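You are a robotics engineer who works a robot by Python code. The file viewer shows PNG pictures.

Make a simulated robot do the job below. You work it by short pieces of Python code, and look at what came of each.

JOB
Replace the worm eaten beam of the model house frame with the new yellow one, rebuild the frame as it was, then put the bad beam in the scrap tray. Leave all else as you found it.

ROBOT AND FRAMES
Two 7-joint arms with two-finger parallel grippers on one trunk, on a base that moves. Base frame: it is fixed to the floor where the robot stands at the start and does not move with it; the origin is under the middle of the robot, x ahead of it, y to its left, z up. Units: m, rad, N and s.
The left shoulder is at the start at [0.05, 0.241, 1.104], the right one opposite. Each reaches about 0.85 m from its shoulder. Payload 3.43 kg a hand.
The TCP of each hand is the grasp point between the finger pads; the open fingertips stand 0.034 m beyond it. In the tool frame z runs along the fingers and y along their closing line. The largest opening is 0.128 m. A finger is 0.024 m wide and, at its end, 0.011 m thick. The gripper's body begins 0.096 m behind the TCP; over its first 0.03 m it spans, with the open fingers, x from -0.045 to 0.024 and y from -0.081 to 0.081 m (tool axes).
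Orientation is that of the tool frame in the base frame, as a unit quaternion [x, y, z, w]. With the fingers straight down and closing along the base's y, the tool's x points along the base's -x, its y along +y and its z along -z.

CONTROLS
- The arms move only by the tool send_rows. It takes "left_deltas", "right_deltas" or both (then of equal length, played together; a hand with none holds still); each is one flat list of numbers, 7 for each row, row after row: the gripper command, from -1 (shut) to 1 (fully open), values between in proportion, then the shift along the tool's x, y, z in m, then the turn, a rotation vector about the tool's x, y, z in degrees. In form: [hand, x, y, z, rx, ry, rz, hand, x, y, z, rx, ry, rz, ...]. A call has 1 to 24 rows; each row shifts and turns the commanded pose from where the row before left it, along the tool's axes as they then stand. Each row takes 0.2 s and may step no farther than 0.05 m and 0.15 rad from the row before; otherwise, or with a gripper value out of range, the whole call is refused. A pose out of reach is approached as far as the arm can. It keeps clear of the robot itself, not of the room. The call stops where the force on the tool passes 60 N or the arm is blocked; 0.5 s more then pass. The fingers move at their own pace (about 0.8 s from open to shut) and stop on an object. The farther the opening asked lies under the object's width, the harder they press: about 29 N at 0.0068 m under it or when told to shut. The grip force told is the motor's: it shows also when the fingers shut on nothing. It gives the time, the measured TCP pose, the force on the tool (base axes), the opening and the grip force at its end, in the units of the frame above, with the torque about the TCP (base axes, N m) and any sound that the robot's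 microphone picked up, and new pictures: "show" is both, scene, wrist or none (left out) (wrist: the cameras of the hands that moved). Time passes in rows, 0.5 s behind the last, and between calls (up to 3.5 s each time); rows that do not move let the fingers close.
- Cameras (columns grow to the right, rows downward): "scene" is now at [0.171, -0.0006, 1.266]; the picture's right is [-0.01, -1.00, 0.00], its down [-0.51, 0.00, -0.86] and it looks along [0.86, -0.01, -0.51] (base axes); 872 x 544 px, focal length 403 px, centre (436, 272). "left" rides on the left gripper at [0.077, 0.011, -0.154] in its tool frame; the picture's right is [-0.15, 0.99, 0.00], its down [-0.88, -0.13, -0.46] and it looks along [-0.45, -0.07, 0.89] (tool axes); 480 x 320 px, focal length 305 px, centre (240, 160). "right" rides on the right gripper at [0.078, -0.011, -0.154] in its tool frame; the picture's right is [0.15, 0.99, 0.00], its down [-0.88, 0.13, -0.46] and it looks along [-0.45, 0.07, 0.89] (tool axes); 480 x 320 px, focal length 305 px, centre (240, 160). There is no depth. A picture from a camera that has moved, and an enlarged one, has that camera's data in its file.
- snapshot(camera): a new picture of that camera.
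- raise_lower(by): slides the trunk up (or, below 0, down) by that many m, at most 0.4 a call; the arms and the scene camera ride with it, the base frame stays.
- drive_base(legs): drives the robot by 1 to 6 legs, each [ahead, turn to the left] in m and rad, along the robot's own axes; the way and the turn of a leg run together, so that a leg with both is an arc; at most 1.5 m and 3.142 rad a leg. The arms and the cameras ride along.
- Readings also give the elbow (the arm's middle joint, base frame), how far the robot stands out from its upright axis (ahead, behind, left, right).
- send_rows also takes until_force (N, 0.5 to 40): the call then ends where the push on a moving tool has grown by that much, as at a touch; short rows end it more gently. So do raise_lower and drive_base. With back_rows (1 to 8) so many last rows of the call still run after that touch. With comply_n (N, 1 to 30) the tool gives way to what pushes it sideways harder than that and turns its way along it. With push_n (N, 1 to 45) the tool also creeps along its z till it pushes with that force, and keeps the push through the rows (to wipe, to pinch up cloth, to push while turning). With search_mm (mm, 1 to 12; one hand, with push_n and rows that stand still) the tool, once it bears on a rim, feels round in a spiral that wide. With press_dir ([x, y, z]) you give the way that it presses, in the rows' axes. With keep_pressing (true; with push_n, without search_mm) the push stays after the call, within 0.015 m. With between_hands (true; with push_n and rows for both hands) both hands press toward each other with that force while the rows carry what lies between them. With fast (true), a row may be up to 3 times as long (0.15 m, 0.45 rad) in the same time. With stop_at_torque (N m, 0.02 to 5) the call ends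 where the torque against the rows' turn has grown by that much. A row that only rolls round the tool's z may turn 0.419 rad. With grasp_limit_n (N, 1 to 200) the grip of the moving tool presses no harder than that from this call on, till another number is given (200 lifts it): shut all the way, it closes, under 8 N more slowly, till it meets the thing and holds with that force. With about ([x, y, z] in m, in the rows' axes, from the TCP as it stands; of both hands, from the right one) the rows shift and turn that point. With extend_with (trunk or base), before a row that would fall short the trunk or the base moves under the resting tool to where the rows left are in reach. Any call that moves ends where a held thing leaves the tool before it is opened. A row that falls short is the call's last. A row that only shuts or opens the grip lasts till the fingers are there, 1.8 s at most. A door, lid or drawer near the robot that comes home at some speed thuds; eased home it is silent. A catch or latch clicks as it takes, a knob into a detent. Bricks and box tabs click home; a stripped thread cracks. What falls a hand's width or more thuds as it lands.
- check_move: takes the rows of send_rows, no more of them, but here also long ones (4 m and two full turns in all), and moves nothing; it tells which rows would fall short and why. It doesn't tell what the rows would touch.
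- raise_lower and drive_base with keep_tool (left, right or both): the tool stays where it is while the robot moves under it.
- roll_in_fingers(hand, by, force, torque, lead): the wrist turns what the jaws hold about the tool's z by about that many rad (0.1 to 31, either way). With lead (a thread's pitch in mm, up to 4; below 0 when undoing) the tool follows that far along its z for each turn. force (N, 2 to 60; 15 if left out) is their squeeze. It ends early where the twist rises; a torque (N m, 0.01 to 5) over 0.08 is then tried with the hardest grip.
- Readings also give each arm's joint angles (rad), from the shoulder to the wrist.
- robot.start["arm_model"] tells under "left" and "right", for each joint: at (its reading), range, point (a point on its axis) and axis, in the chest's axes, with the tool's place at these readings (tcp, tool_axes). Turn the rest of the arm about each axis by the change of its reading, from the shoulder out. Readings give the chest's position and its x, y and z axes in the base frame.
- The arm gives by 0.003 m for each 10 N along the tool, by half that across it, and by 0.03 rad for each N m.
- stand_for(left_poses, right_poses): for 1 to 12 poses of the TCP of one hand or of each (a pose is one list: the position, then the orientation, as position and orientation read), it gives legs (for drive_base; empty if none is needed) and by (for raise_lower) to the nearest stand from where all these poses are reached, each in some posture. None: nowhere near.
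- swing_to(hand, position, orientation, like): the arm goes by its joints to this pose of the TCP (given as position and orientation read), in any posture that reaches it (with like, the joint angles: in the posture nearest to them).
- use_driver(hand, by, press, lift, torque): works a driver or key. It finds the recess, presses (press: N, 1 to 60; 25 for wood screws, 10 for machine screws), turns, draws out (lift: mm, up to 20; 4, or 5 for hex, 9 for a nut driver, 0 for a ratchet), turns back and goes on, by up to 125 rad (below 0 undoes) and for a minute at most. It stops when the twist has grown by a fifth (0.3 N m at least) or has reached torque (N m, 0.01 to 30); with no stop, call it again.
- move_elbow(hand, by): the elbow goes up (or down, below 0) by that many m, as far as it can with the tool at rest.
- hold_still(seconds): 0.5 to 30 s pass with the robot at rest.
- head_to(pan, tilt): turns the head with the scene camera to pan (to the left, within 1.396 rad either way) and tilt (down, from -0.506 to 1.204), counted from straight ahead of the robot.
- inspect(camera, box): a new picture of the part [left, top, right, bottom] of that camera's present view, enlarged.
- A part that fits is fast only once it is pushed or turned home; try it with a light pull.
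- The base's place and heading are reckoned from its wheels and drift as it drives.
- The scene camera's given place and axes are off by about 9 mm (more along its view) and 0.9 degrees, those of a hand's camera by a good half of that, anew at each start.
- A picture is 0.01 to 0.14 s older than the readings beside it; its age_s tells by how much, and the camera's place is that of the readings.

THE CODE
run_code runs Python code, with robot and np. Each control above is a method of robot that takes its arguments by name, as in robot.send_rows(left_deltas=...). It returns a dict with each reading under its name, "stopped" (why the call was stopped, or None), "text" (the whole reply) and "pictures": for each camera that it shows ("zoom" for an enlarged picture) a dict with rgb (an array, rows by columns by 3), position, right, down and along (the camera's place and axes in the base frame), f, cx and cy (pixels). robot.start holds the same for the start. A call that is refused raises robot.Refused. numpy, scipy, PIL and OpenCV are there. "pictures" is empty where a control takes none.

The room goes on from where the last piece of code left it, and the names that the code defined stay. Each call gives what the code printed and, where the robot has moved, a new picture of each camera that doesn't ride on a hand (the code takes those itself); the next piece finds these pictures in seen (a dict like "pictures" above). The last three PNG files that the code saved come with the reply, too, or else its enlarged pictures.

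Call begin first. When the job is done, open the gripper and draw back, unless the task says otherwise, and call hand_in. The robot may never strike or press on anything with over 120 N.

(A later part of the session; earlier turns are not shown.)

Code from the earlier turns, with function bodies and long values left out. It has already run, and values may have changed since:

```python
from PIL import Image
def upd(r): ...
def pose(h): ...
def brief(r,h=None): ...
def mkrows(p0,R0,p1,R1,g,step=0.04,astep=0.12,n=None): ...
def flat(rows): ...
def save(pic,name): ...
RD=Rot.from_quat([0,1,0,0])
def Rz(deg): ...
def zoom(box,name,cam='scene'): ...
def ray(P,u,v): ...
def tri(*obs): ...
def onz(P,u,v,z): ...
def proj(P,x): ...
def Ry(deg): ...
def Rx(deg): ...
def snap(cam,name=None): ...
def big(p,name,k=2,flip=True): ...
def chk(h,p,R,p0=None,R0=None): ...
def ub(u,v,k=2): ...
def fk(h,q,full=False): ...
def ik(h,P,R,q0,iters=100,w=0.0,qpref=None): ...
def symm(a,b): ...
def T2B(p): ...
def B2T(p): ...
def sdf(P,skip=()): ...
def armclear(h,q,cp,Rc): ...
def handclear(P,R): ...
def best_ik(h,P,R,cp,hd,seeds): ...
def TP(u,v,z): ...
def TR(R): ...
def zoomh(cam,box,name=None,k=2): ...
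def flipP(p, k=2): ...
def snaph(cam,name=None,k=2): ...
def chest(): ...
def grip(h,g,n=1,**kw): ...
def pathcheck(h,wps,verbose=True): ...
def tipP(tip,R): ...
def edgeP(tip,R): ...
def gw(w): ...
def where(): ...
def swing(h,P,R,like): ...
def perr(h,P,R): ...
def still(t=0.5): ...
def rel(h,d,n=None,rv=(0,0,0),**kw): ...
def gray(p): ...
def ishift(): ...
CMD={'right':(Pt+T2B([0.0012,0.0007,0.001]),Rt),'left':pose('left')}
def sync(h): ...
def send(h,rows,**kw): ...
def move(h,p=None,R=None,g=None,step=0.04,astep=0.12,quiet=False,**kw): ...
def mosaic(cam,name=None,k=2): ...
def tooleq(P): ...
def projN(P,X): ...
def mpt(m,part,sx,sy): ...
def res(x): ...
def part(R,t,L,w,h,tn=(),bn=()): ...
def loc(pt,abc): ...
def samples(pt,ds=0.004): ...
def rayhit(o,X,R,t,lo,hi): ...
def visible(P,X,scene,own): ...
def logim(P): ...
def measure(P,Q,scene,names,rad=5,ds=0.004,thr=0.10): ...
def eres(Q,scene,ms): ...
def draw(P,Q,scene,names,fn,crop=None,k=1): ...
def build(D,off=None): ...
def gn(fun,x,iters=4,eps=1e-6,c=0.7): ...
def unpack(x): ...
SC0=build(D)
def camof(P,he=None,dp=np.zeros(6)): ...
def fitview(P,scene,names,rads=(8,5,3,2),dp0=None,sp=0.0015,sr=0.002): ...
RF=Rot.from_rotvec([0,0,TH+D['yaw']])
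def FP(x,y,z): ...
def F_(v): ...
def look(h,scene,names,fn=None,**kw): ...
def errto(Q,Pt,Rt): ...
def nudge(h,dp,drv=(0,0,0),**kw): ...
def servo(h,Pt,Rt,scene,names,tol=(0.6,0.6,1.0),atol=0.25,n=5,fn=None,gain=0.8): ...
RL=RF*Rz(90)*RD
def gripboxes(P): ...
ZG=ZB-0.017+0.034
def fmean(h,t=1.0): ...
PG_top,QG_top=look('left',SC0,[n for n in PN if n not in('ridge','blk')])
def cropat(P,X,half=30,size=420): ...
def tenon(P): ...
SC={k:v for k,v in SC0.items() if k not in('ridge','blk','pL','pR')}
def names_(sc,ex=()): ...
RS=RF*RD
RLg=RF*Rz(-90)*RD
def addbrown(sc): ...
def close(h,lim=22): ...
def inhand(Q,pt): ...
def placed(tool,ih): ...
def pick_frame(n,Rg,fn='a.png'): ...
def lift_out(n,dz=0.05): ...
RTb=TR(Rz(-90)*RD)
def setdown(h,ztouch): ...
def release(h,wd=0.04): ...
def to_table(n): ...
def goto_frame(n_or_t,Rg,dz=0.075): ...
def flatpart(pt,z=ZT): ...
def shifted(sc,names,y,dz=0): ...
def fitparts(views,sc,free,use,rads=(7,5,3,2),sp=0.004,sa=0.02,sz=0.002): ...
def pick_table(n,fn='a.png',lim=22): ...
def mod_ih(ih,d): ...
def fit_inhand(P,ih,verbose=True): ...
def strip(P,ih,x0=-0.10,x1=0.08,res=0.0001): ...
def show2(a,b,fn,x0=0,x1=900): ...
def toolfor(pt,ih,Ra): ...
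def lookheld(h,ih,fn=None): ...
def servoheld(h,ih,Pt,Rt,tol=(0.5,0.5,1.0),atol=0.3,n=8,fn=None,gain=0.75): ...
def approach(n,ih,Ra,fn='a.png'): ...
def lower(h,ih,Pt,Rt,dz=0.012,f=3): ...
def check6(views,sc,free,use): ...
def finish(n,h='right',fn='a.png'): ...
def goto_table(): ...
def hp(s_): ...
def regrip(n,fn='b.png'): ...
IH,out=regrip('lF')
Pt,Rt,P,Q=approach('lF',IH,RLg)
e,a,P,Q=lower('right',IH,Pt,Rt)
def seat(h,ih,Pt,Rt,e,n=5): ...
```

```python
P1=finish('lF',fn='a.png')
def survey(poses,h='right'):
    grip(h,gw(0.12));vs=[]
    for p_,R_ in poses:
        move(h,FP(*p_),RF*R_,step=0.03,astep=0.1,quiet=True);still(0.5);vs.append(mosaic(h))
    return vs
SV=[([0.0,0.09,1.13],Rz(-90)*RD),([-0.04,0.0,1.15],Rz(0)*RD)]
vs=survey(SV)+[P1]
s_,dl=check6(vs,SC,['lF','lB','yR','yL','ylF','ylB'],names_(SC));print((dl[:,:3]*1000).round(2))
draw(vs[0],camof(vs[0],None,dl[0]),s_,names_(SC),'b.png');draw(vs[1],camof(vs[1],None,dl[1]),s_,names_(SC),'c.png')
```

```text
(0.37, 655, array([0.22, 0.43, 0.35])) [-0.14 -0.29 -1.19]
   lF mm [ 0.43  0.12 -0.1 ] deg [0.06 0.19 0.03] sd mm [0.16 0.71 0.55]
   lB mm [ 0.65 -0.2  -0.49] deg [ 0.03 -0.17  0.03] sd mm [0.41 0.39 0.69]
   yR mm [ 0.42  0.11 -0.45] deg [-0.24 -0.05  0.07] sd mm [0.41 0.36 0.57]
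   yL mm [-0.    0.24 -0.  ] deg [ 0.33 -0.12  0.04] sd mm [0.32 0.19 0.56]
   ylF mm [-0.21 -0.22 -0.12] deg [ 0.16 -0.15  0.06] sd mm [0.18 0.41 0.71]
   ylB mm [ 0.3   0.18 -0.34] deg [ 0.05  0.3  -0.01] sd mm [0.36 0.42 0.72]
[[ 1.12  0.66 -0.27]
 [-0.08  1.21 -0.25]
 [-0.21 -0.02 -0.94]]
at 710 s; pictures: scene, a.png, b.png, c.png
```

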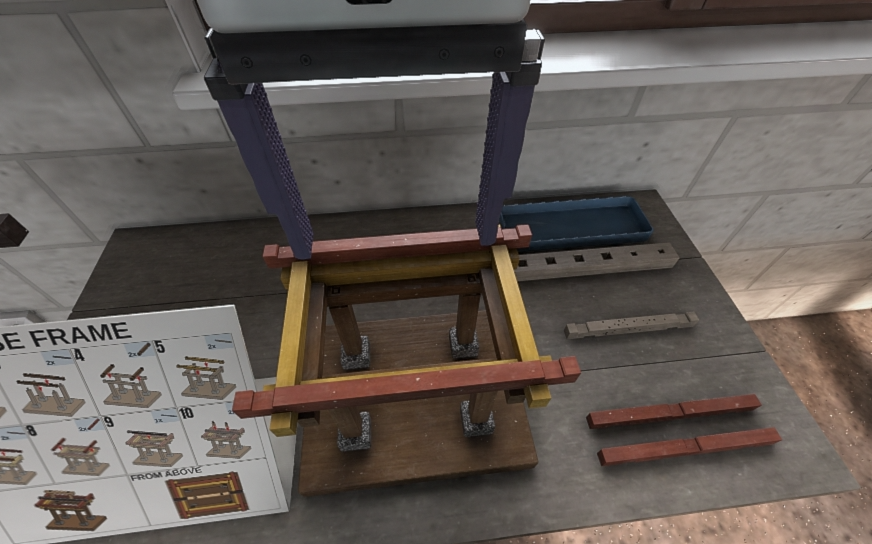

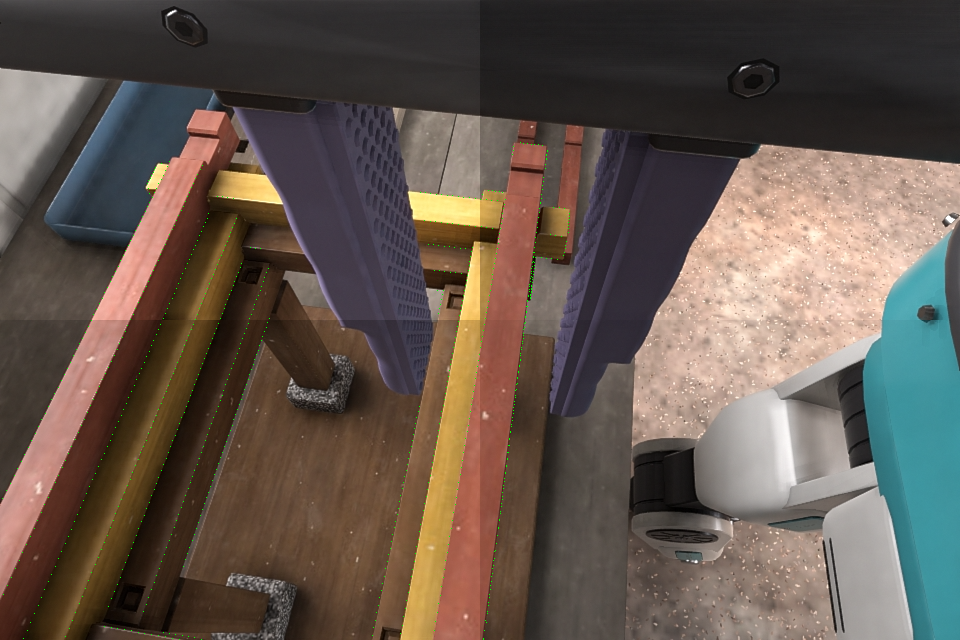

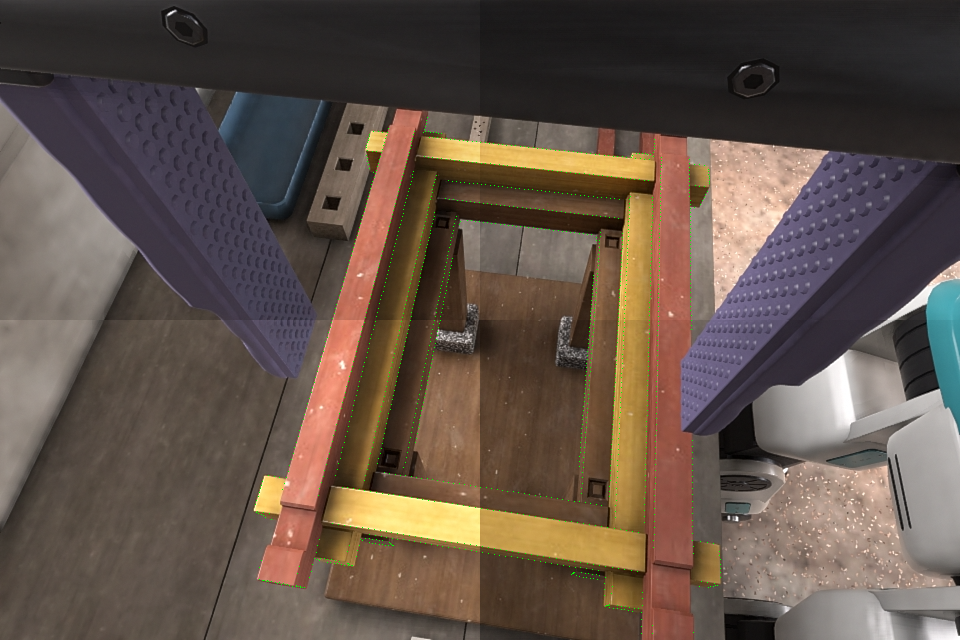

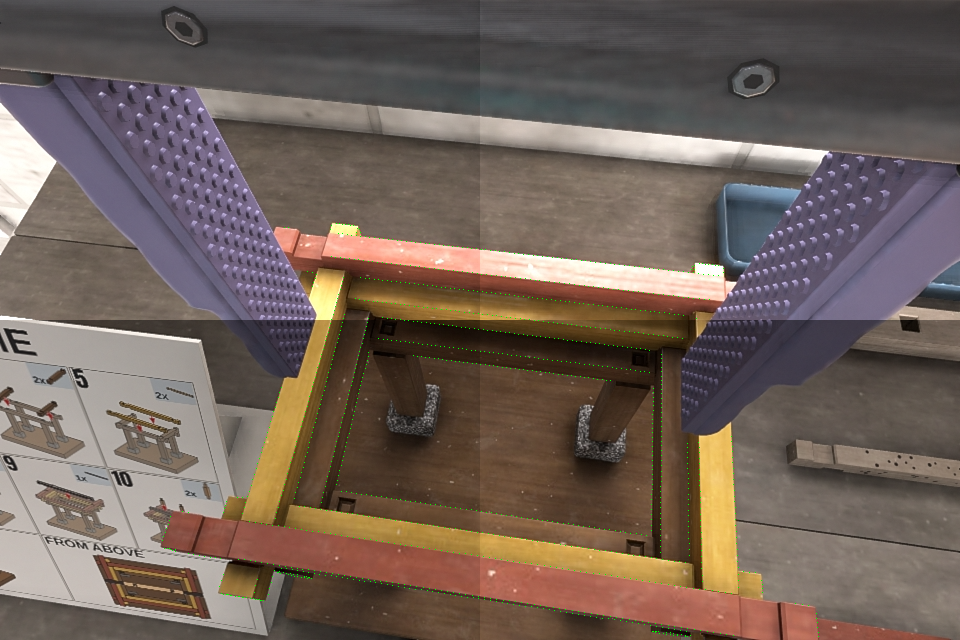

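```python
SCO={k:dict(v) for k,v in SC0.items()}   # as found
def adopt(s_,names):
    for n in names: SC[n]=flatpart(s_[n],SCO[n]['t'][2])
adopt(s_,['lF','lB','yR','yL','ylF','ylB'])
for n in('sL','sR'): SC0[n]=dict(SCO[n],t=SCO[n]['t']+RF.apply([0.0005,0,0]))
goto_table()
IH,out=regrip('sL')
```

```text
high [ 0.08  0.03 57.01] [-0.06  0.26 -0.02] (0.2, 296, array([0.25, 0.69, 0.35]))
 hover [-1.44  0.3  33.22] [-0.19 -0.26  0.05] (0.37, 270, array([0.26, 1.21, 0.3 ]))
 servo [-0.4   0.4  -0.31] [-0.18 -0.11  0.04] (0.31, 218, array([0.28, 1.48, 0.28]))
 closed (array([0. , 0.2, 0.4]), array([ 0.01, -0.03,  0.  ])) -> (array([0.4, 1. , 0. ]), array([ 0.14, -0.01, -0.01]), 0.0177, 23.0)
 in hand [ 0.7854  1.0492 16.4591] (0.38, 132, array([0.31, 1.48, 0.28]))
 inhand t [ 0.79 -0.34 16.49] yaw 0.18 pitch 0.37 0.3 121
 strip shift mm (x,y,score) [(-0.30000000000000004, 0.0, 0.66), (-4.0, -1.0, 0.14)]
at 733 s; pictures: scene, a.png, b.png
```

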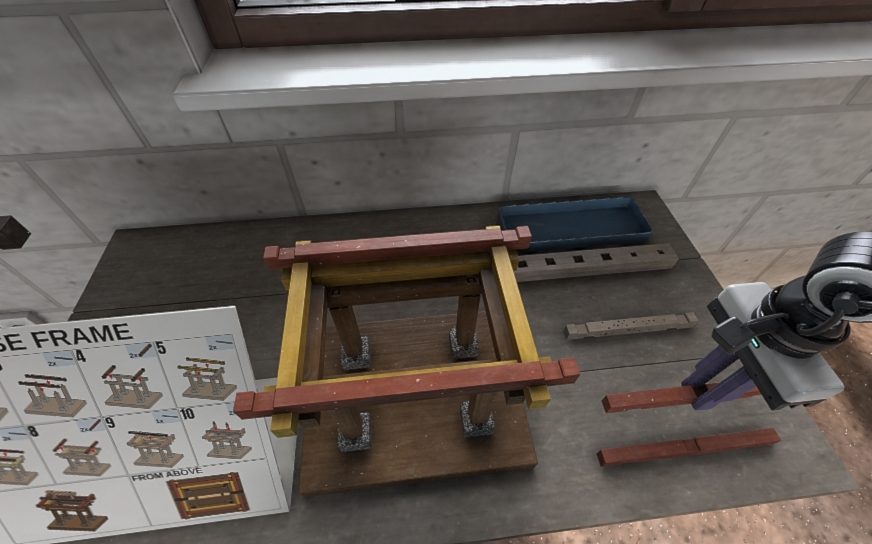

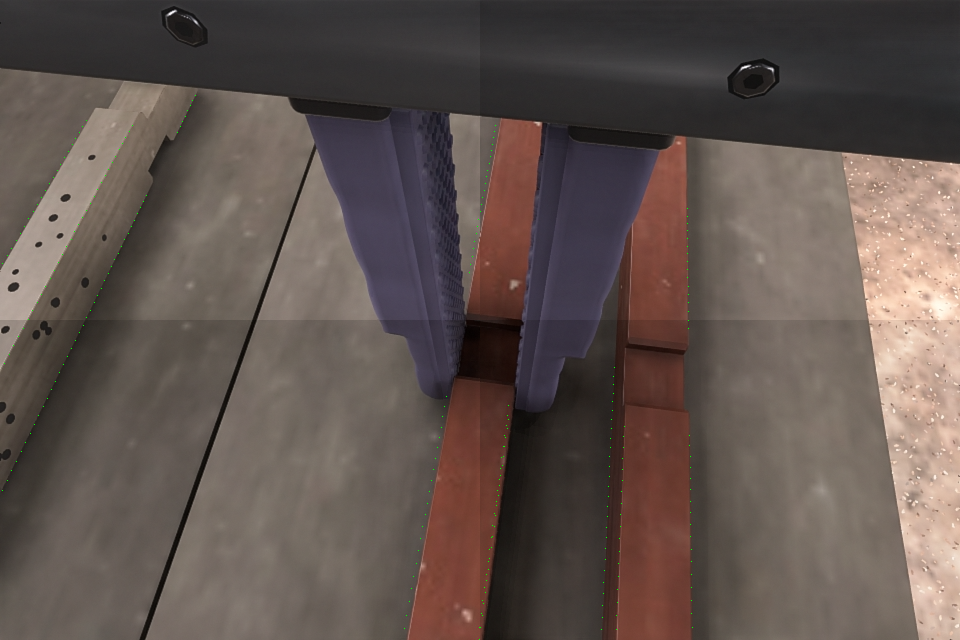

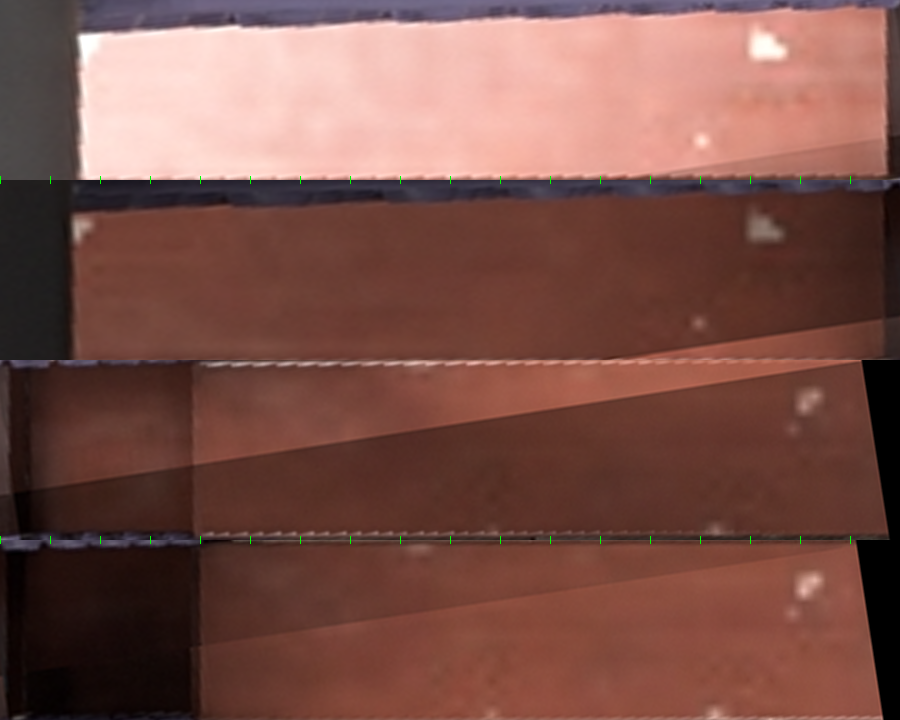

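```python
IH['t']=IH['t']+[-0.0002,0,0]
Pt,Rt,P,Q=approach('sL',IH,RS)
e,a,P,Q=lower('right',IH,Pt,Rt)
print(seat('right',IH,Pt,Rt,e))
zoom([220,380,315,455],'b.png');zoom([245,210,335,280],'c.png')
```

```text
[1.689, -0.143, -1.417, 1.285, -1.491, 1.731, -1.667]
 high [-0.37 -0.64 30.81] [0.08 0.08 0.22] (0.25, 313, array([0.34, 0.24, 0.5 ]))
 servo [ 0.42  0.59 -0.12] [ 0.15 -0.04 -0.2 ] (0.32, 286)
 servo [0.73 1.17 1.06] [ 0.17 -0.04 -0.22] (0.33, 274)
 servo [-0.24 -0.69  0.6 ] [ 0.17 -0.04 -0.21] (0.32, 272)
 servo [-0.27 -0.62  0.67] [ 0.17 -0.04 -0.21] (0.32, 272)
 servo [0.63 0.8  0.1 ] [-0.27  0.11  0.13] (0.32, 274)
 servo [ 0.78  0.84 -0.09] [-0.28  0.11  0.04] (0.37, 274)
 servo [-0.59 -0.27 -0.28] [ 0.16 -0.03  0.03] (0.37, 273)
 servo [-0.6  -0.15 -0.44] [ 0.18 -0.03  0.12] (0.35, 273)
 servo [ 0.24 -0.15  0.7 ] [ 0.18 -0.04  0.11] (0.32, 271)
right at [0.6928 0.13   1.0071] err [-0.1  1.1  5.3] [-0.1  0.  -0. ] F [-1.  -0.2 -0.2] M [-0.04  0.02 -0.06] op 0.0177 | stopped in row 15 (right hand): the force on the tool changed by as much as was asked; the commanded pose now lies on the row's line, as far along as the tool got 
 lowered [ 0.09  0.55 -0.36] [-0.28  0.    0.01] (0.36, 259) F [ 0.  -0.5  0.5] M [ 0.01  0.02 -0.01] stop
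True
at 758 s; pictures: scene, a.png, b.png, c.png
```

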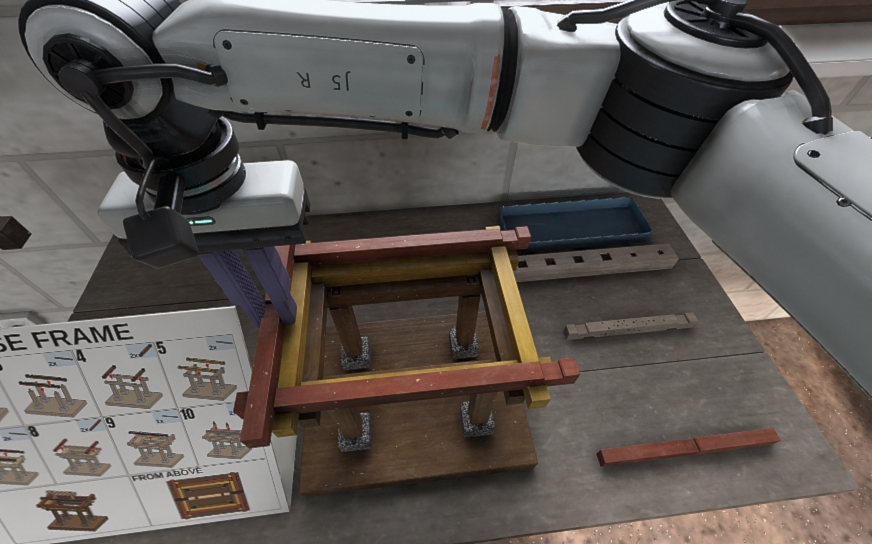

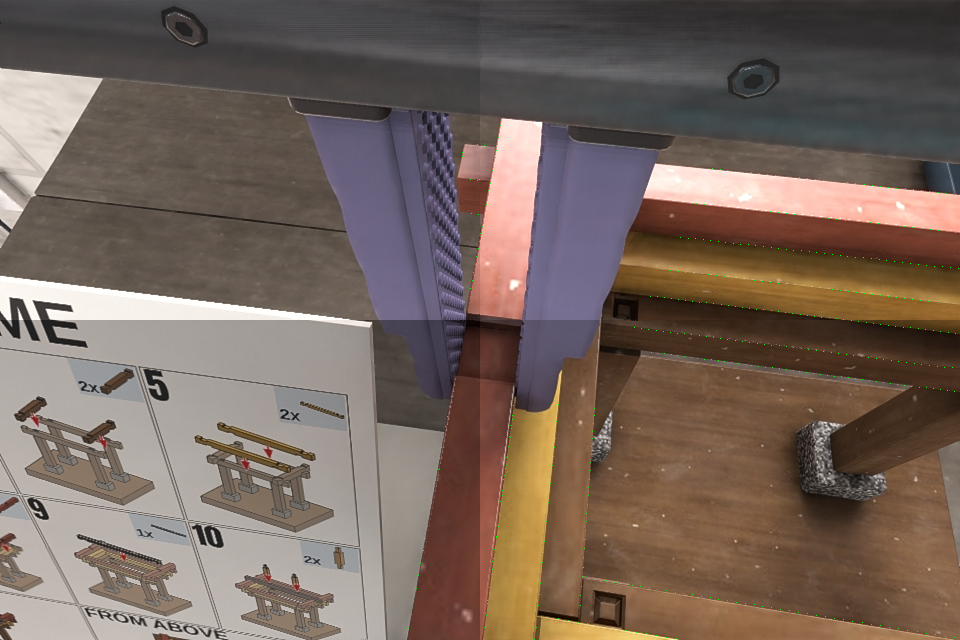

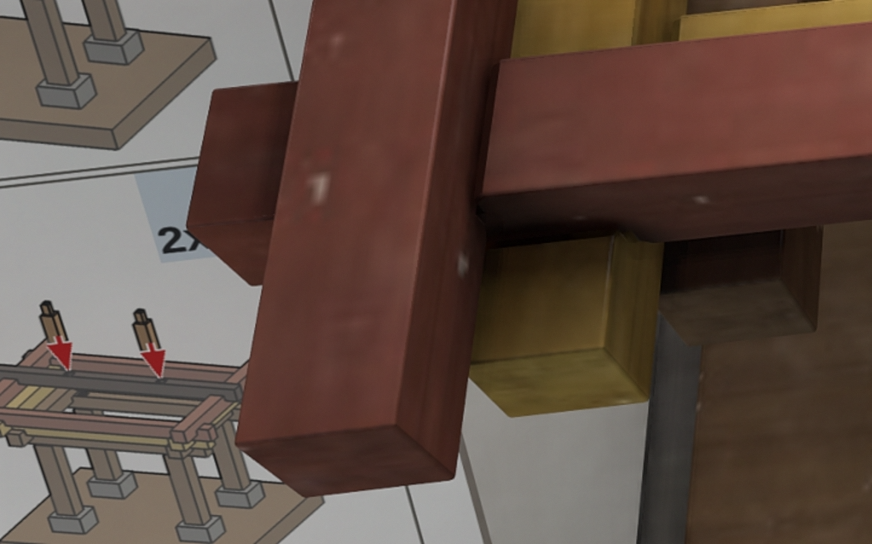

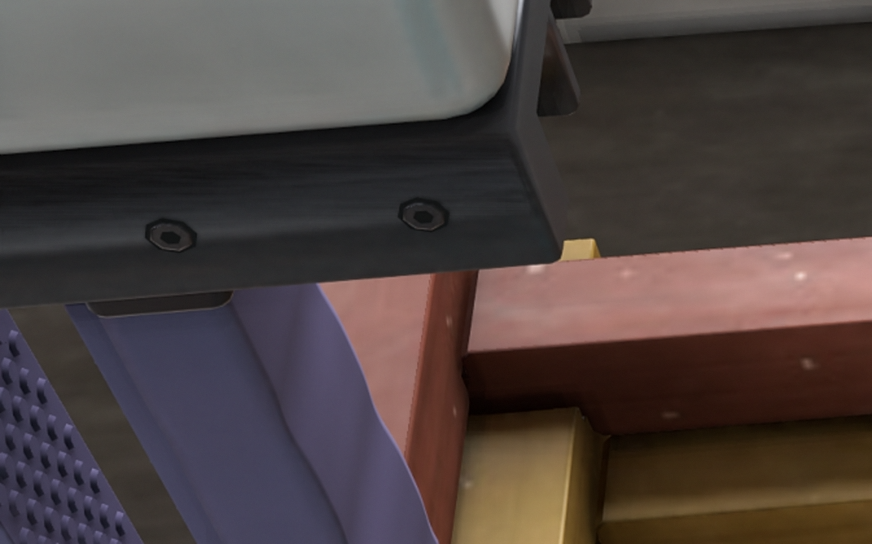

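```python
P1=finish('sL',fn='c.png')
goto_table()
IH,out=regrip('sR')
```

```text
(0.41, 488, array([0.38, 0.25, 0.52])) [ 0.31 -0.41 -1.3 ]
 high [-1.09 -0.85 53.11] [-0.04 -0.14  0.04] (0.21, 242, array([0.24, 0.59, 0.44]))
 hover [ 1.56  1.03 34.35] [-0.02 -0.14  0.03] (0.17, 192, array([0.18, 0.64, 0.43]))
 servo [0.52 0.57 0.22] [-0.1  -0.21  0.01] (0.22, 123, array([0.29, 1.48, 0.48]))
 closed (array([-0. ,  0.4, -0.6]), array([-0.02,  0.  , -0.02])) -> (array([ 0.2, -0.8,  0.5]), array([0.02, 0.02, 0.03]), 0.0178, 19.5)
 in hand [ 0.1726  0.3502 17.8555] (0.06, 15, array([1.15, 1.49, 1.04]))
 inhand t [ 0.17 -0.31 17.92] yaw 0.15 pitch 0.08 0.32 124
 strip shift mm (x,y,score) [(-0.30000000000000004, -0.1, 0.59), (0.4, 0.1, 0.92)]
at 783 s; pictures: scene, c.png, a.png, b.png
```

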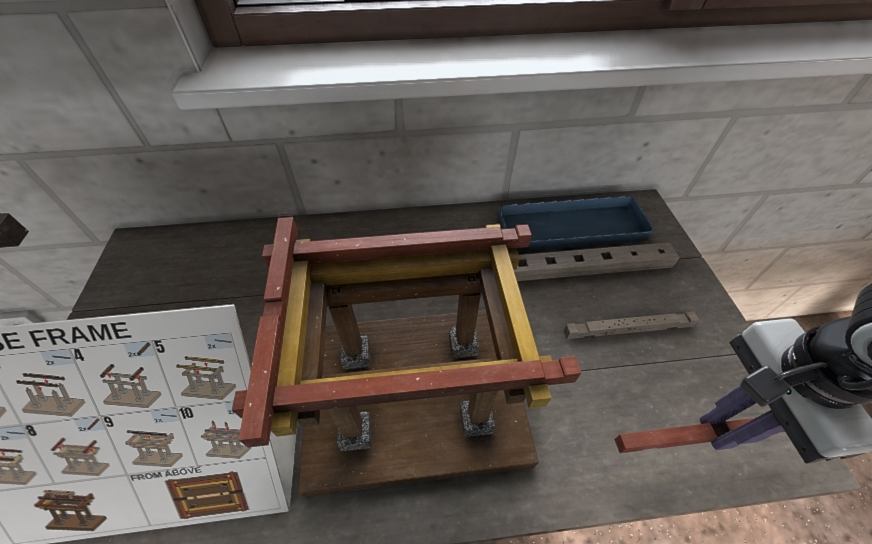

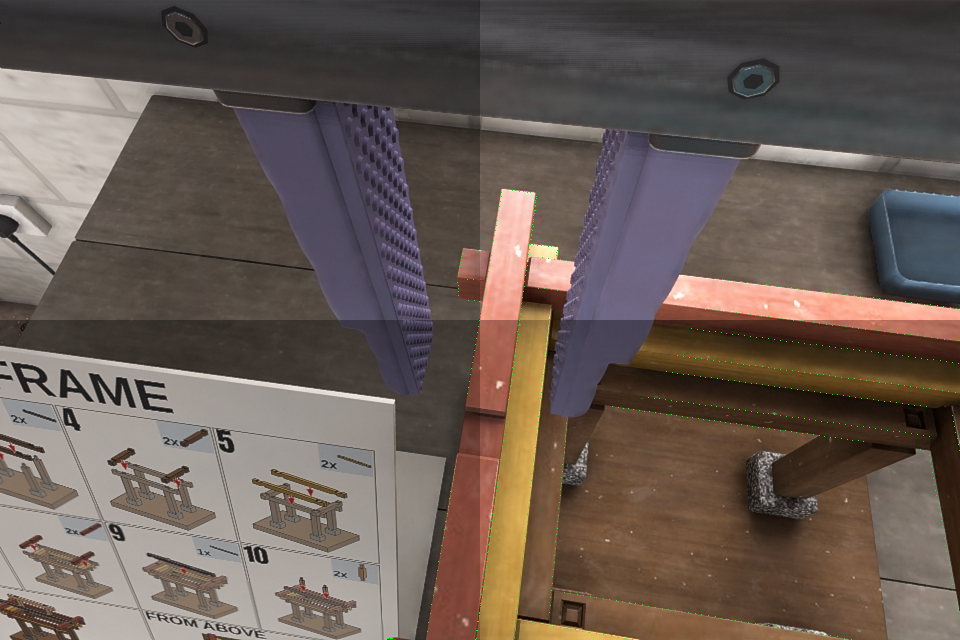

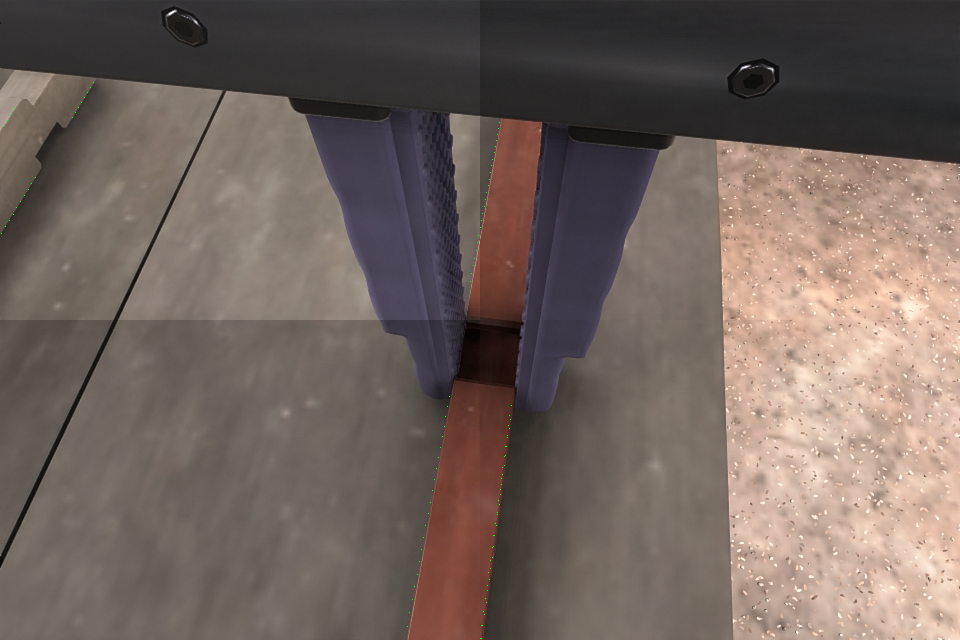

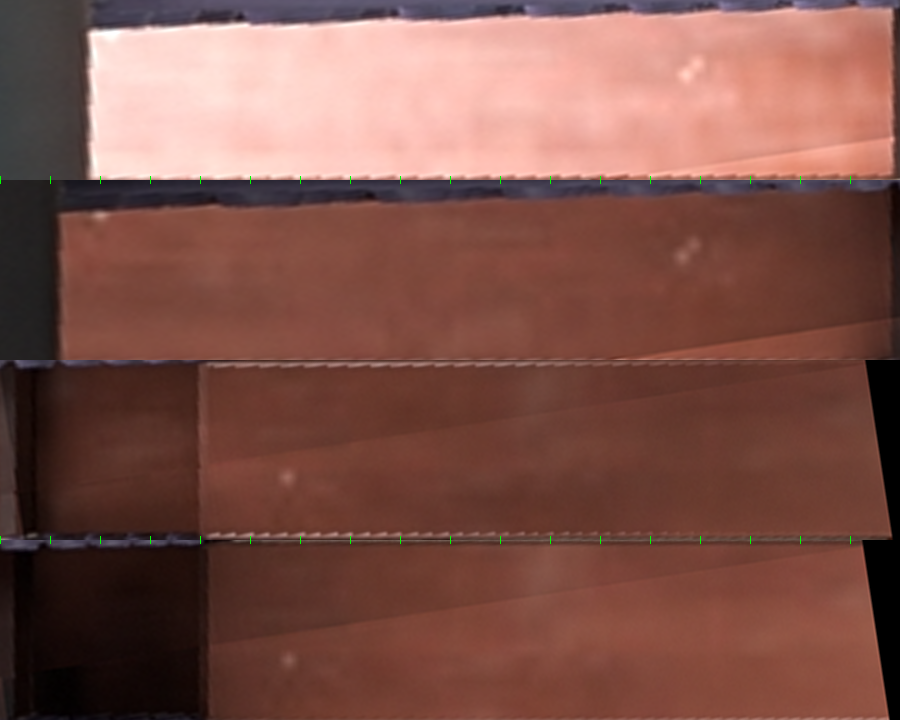

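```python
IH['t']=IH['t']+[0.0005,0,-0.0008]
Pt,Rt,P,Q=approach('sR',IH,RS)
e,a,P,Q=lower('right',IH,Pt,Rt)
print(seat('right',IH,Pt,Rt,e))
zoom([505,345,600,420],'b.png')
```

```text
[1.674, 0.721, -1.391, 1.97, -1.4, 1.763, -1.833]
 high [ 0.66 -0.25 29.57] [ 0.26 -0.09 -0.02] (0.38, 498, array([0.26, 0.25, 0.43]))
 servo [-0.54  0.27 -0.97] [ 0.24 -0.1   0.  ] (0.45, 421)
 servo [-0.63  0.02 -0.32] [ 0.25 -0.1  -0.03] (0.46, 400)
 servo [-0.61  0.06 -0.24] [ 0.25 -0.11 -0.02] (0.45, 402)
 servo [ 0.82  0.35 -0.26] [-0.28  0.06  0.05] (0.42, 392)
 servo [-0.12 -0.49  0.6 ] [-0.3   0.08  0.05] (0.41, 393)
 servo [-0.43 -0.61  0.17] [ 0.25 -0.2   0.09] (0.39, 400)
 servo [-0.36 -0.66  0.16] [ 0.25 -0.2   0.08] (0.37, 397)
 servo [1.09 1.47 0.2 ] [-0.32  0.07 -0.02] (0.44, 395)
 servo [ 0.    0.53 -0.06] [-0.31  0.06 -0.02] (0.39, 398)
right at [ 0.6941 -0.1408  1.0075] err [ 0.5 -0.1  2. ] [-0.1 -0.2  0. ] F [-1.  -0.9  0.2] M [ 0.03 -0.01  0.  ] op 0.0178 | stopped in row 16 (right hand): the force on the tool changed by as much as was asked; the commanded pose now lies on the row's line, as far along as the tool got 
 lowered [ 0.25 -0.28 -0.17] [-0.28  0.06 -0.04] (0.35, 377) F [-0.9 -0.3  1. ] M [ 0.02  0.01 -0.03] stop
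True
at 807 s; pictures: scene, a.png, b.png
```

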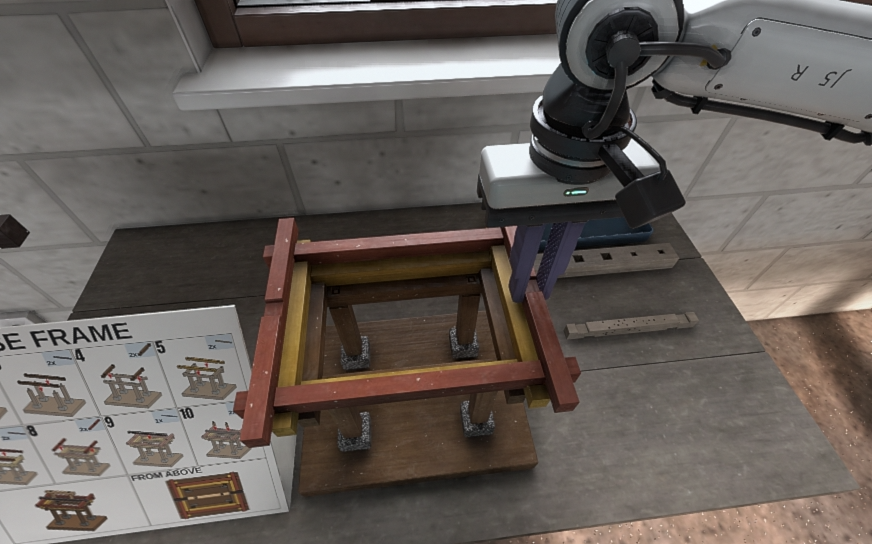

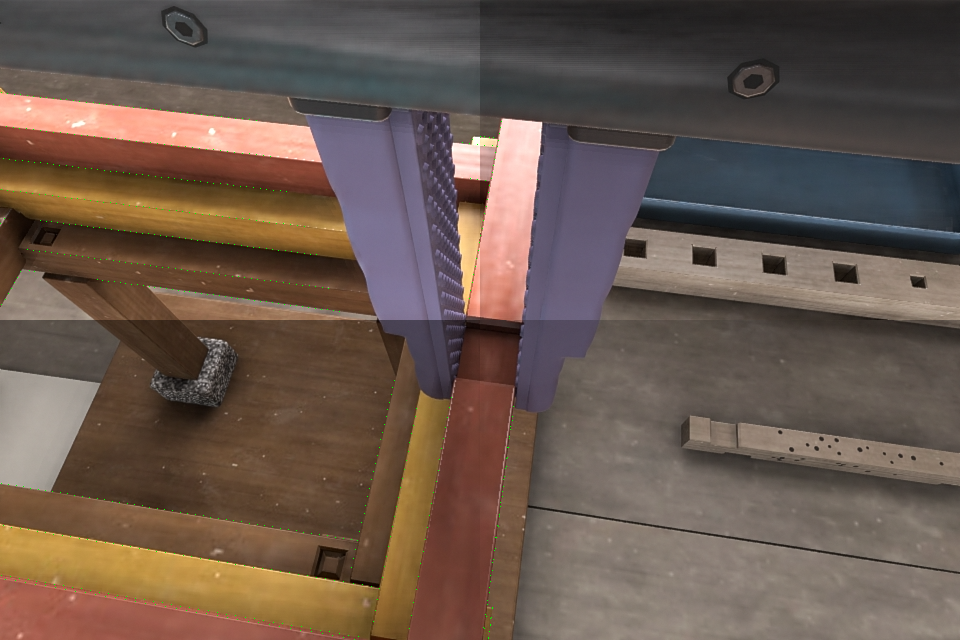

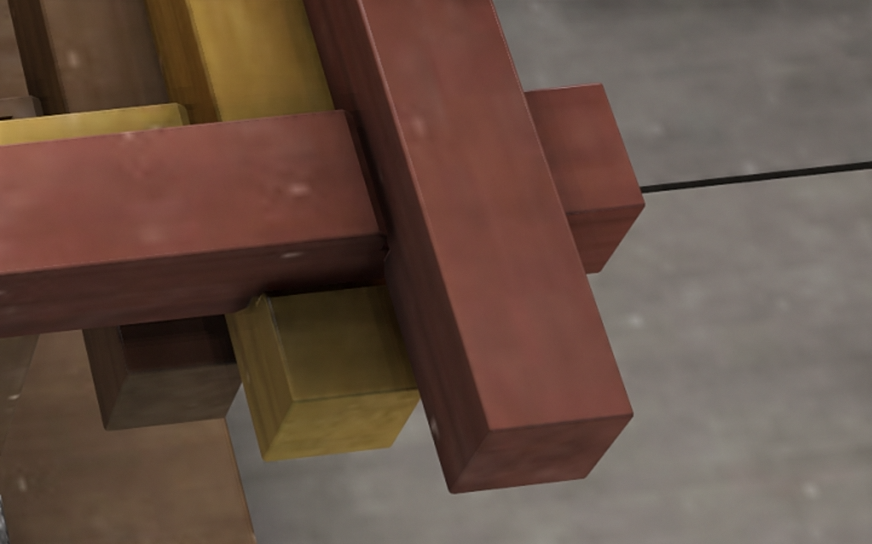

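```python
P1=finish('sR',fn='a.png')
vs=survey([([-0.04,0.0,1.15],Rz(0)*RD),([0.0,0.09,1.15],Rz(-90)*RD),([0.0,-0.03,1.12],Rz(-90)*RD)])+[P1]
FR=['sL','sR','lF','lB','yR','yL','ylF','ylB']
ref={k:SCO[k] for k in SC}
s_,dl=check6(vs,ref,FR,names_(SC));print((dl[:,:3]*1000).round(2))
draw(vs[1],camof(vs[1],None,dl[1]),s_,names_(SC),'a.png')
adopt(s_,FR)
move('right',TP(0.68,-0.36,1.12),RTb,step=0.03,astep=0.1,quiet=True)
PL=mosaic('left');Image.fromarray(np.hstack([tenon(PG_top),tenon(PL)])).save('b.png');print(fmean('left'))
```

```text
(0.37, 772, array([0.29, 0.2 , 0.38])) [ 0.41 -0.09 -0.46]
   sL mm [ 0.9   0.29 -0.22] deg [0.15 0.06 0.12] sd mm [0.31 0.21 0.45]
   sR mm [ 1.09 -0.23 -0.47] deg [-0.48  0.01  0.12] sd mm [0.46 0.23 0.42]
   lF mm [ 0.55 -0.05 -0.57] deg [-0.01  0.72  0.01] sd mm [0.15 0.69 0.55]
   lB mm [ 0.85  0.02 -0.7 ] deg [ 0.02 -0.2   0.02] sd mm [0.31 0.3  0.64]
   yR mm [ 0.58  0.17 -0.65] deg [-0.28  0.03  0.19] sd mm [0.48 0.22 0.46]
   yL mm [ 0.23  0.37 -0.29] deg [ 0.83 -0.06  0.04] sd mm [0.32 0.23 0.49]
   ylF mm [-0.06 -0.09  0.03] deg [ 0.15 -0.15  0.04] sd mm [0.15 0.45 0.96]
   ylB mm [ 0.25  0.33 -0.11] deg [0.1  0.37 0.02] sd mm [0.33 0.44 0.89]
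[[ 0.61  0.47  0.04]
 [ 0.93  0.05  0.69]
 [ 0.89 -0.42 -0.01]
 [ 0.5  -0.19 -0.7 ]]
(array([ 0.2, -0.7, -0.8]), array([-0.03,  0.01,  0.  ]), 0.0174, 19.9)
at 825 s; pictures: scene, a.png, b.png
```

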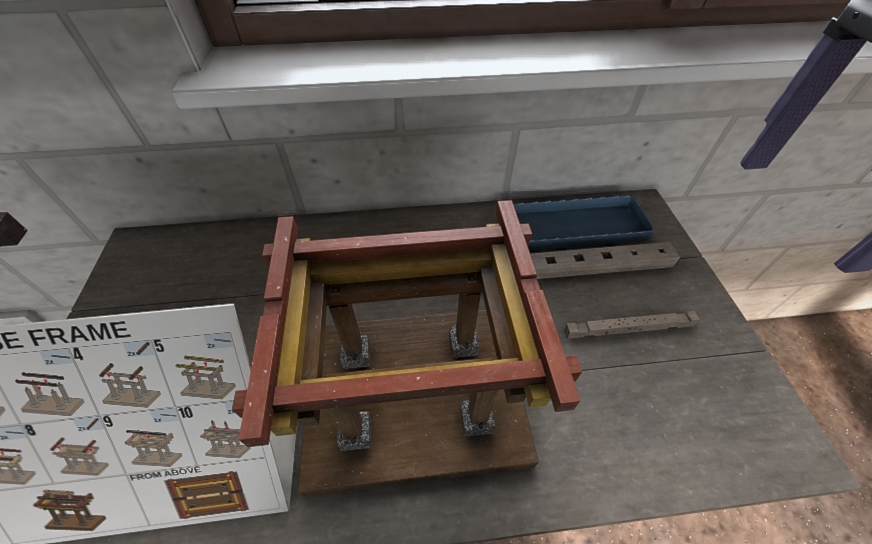

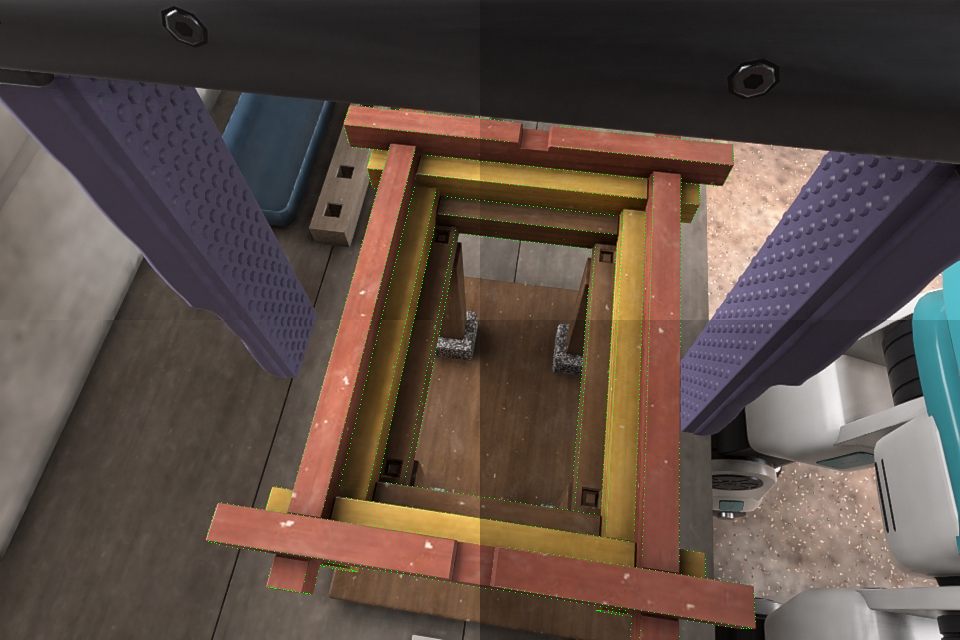

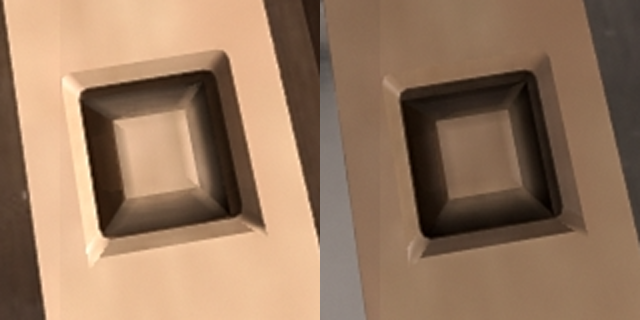

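```python
IHT=inhand(QG_top,SCO['ridge']);IHT=dict(IHT,h=0.095)
PtT=FP(0.0009,0.0005,ZG-0.0006);RtT=RL
h='left'
print(chk(h,PtT+[0,0,0.1],RtT,*CMD[h]))
move(h,PtT+[0,0,0.10],RtT,step=0.02);move(h,PtT+[0,0,0.045],RtT,step=0.012,quiet=True);still(0.5)
P,Q=lookheld(h,IHT);e,a=errto(Q,PtT+[0,0,0.02],RtT);print(' high',F_(e*1000).round(2),np.degrees(F_(a)).round(2),P['q'])
assert np.abs(e[:2]).max()<0.008
nudge(h,-e,-0.6*a,step=0.008);still(0.5)
P,Q=servoheld(h,IHT,PtT+[0,0,0.02],RtT,tol=(1,1,1.5),atol=0.4,n=4)
e,a=errto(Q,PtT+[0,0,0.009],RtT);r=nudge(h,-e*[0.5,0.5,1],step=0.002,until_force=3);still(0.5)
P,Q=servoheld(h,IHT,PtT+[0,0,0.009],RtT,fn='a.png')
zoom([235,275,315,335],'b.png');zoom([495,255,575,315],'c.png')
```

```text
every row is in reach
left at [ 0.6931 -0.0039  1.1176] err [-0.   1.5 -1. ] [-0.1  0.1  0.1] F [-0.2  0.2 -1.2] M [-0.02  0.   -0.02] op 0.0174 | None 
 high [-0.51  2.13 22.02] [-0.03  0.09  0.2 ] (0.36, 447, array([0.29, 0.53, 0.2 ]))
 servo [-0.56 -0.08 -1.11] [ 0.26  0.06 -0.3 ] (0.41, 484)
 servo [ 1.59 -0.52  0.19] [ 0.24  0.05 -0.33] (0.34, 471)
 servo [ 0.72 -0.2   0.8 ] [ 0.23  0.04 -0.31] (0.36, 476)
 servo [-0.15  0.17  0.28] [0.11 0.07 0.23] (0.4, 468)
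at 837 s; pictures: scene, a.png, b.png, c.png
```

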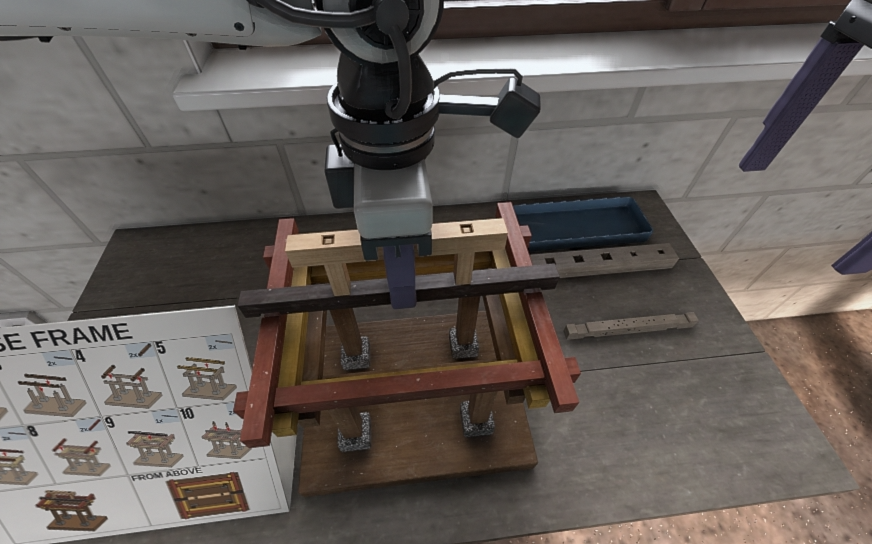

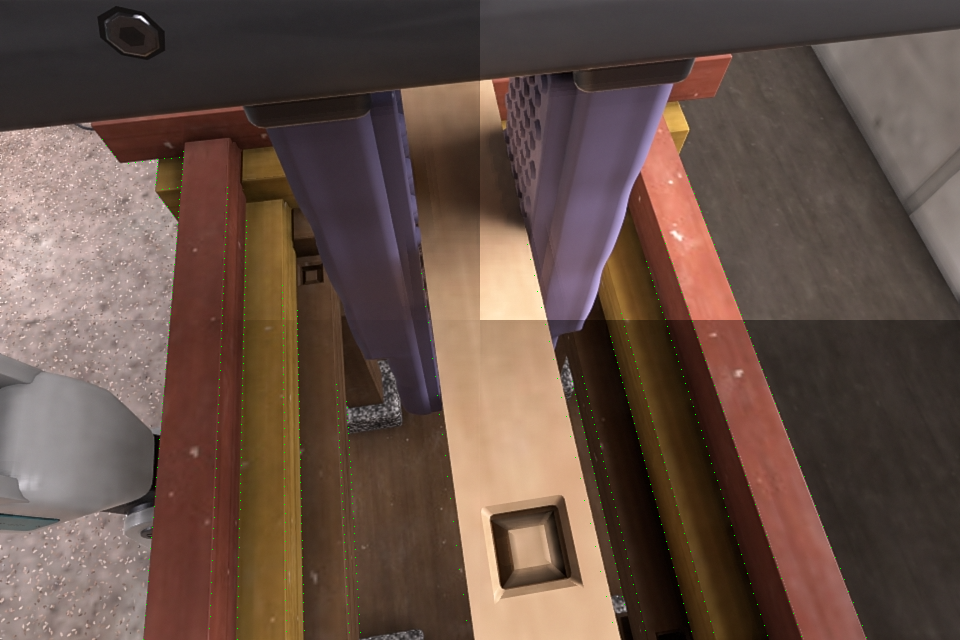

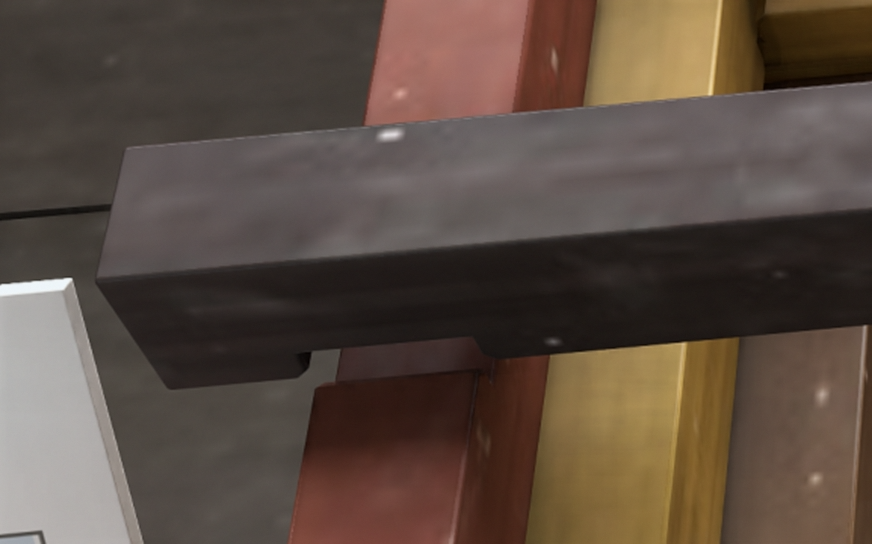

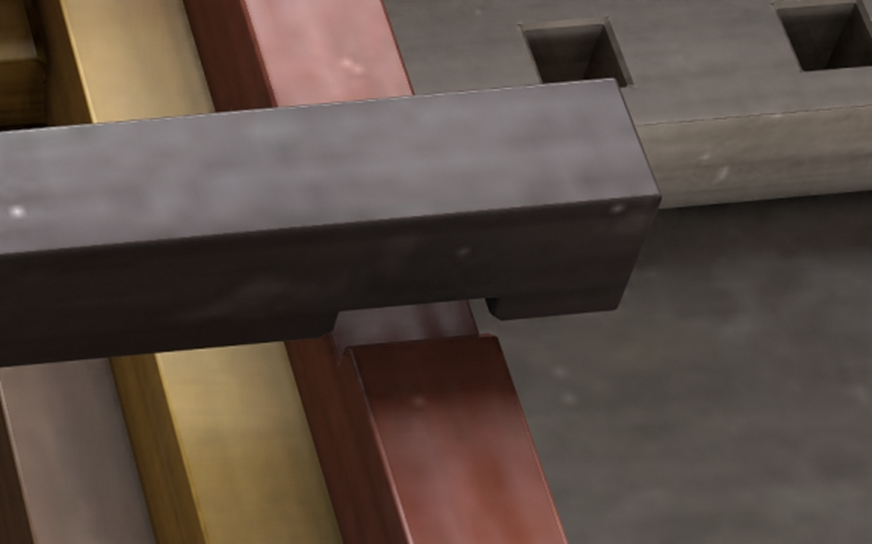

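```python
e,a,P,Q=lower('left',IHT,PtT,RtT)
print(seat('left',IHT,PtT,RtT,e))
zoom([235,275,315,335],'b.png');zoom([495,255,575,315],'c.png')
```

```text
left at [ 0.6945 -0.004   1.0242] err [2.2 3.1 5.2] [0.2 0.3 0. ] F [-0.1 -0.8  0.2] M [-0.08 -0.01 -0.07] op 0.0174 | stopped in row 10 (left hand): the force on the tool changed by as much as was asked; the commanded pose now lies on the row's line, as far along as the tool got 
 lowered [-0.08  0.84  3.69] [-0.06  0.08  0.18] (0.4, 441) F [-0.2 -0.6 -1.4] M [-0.11 -0.01 -0.05] stop
 corr [0.02 0.86 4.12] [0.11 0.06 0.25]
left at [ 0.6922 -0.0053  1.0205] err [-2.3 -0.6  4.1] [ 0.1 -0.1  0.1] F [-0.2 -0.5  0.5] M [-0.02 -0.04  0.02] op 0.0174 | stopped in row 8 (left hand): the force on the tool changed by as much as was asked; the commanded pose now lies on the row's line, as far along as the tool got 
 lowered [-0.44  0.02  0.29] [0.09 0.06 0.22] (0.4, 465) F [0.1 1.5 0.3] M [-0.01 -0.04  0.03] stop
True
at 845 s; pictures: scene, b.png, c.png
```

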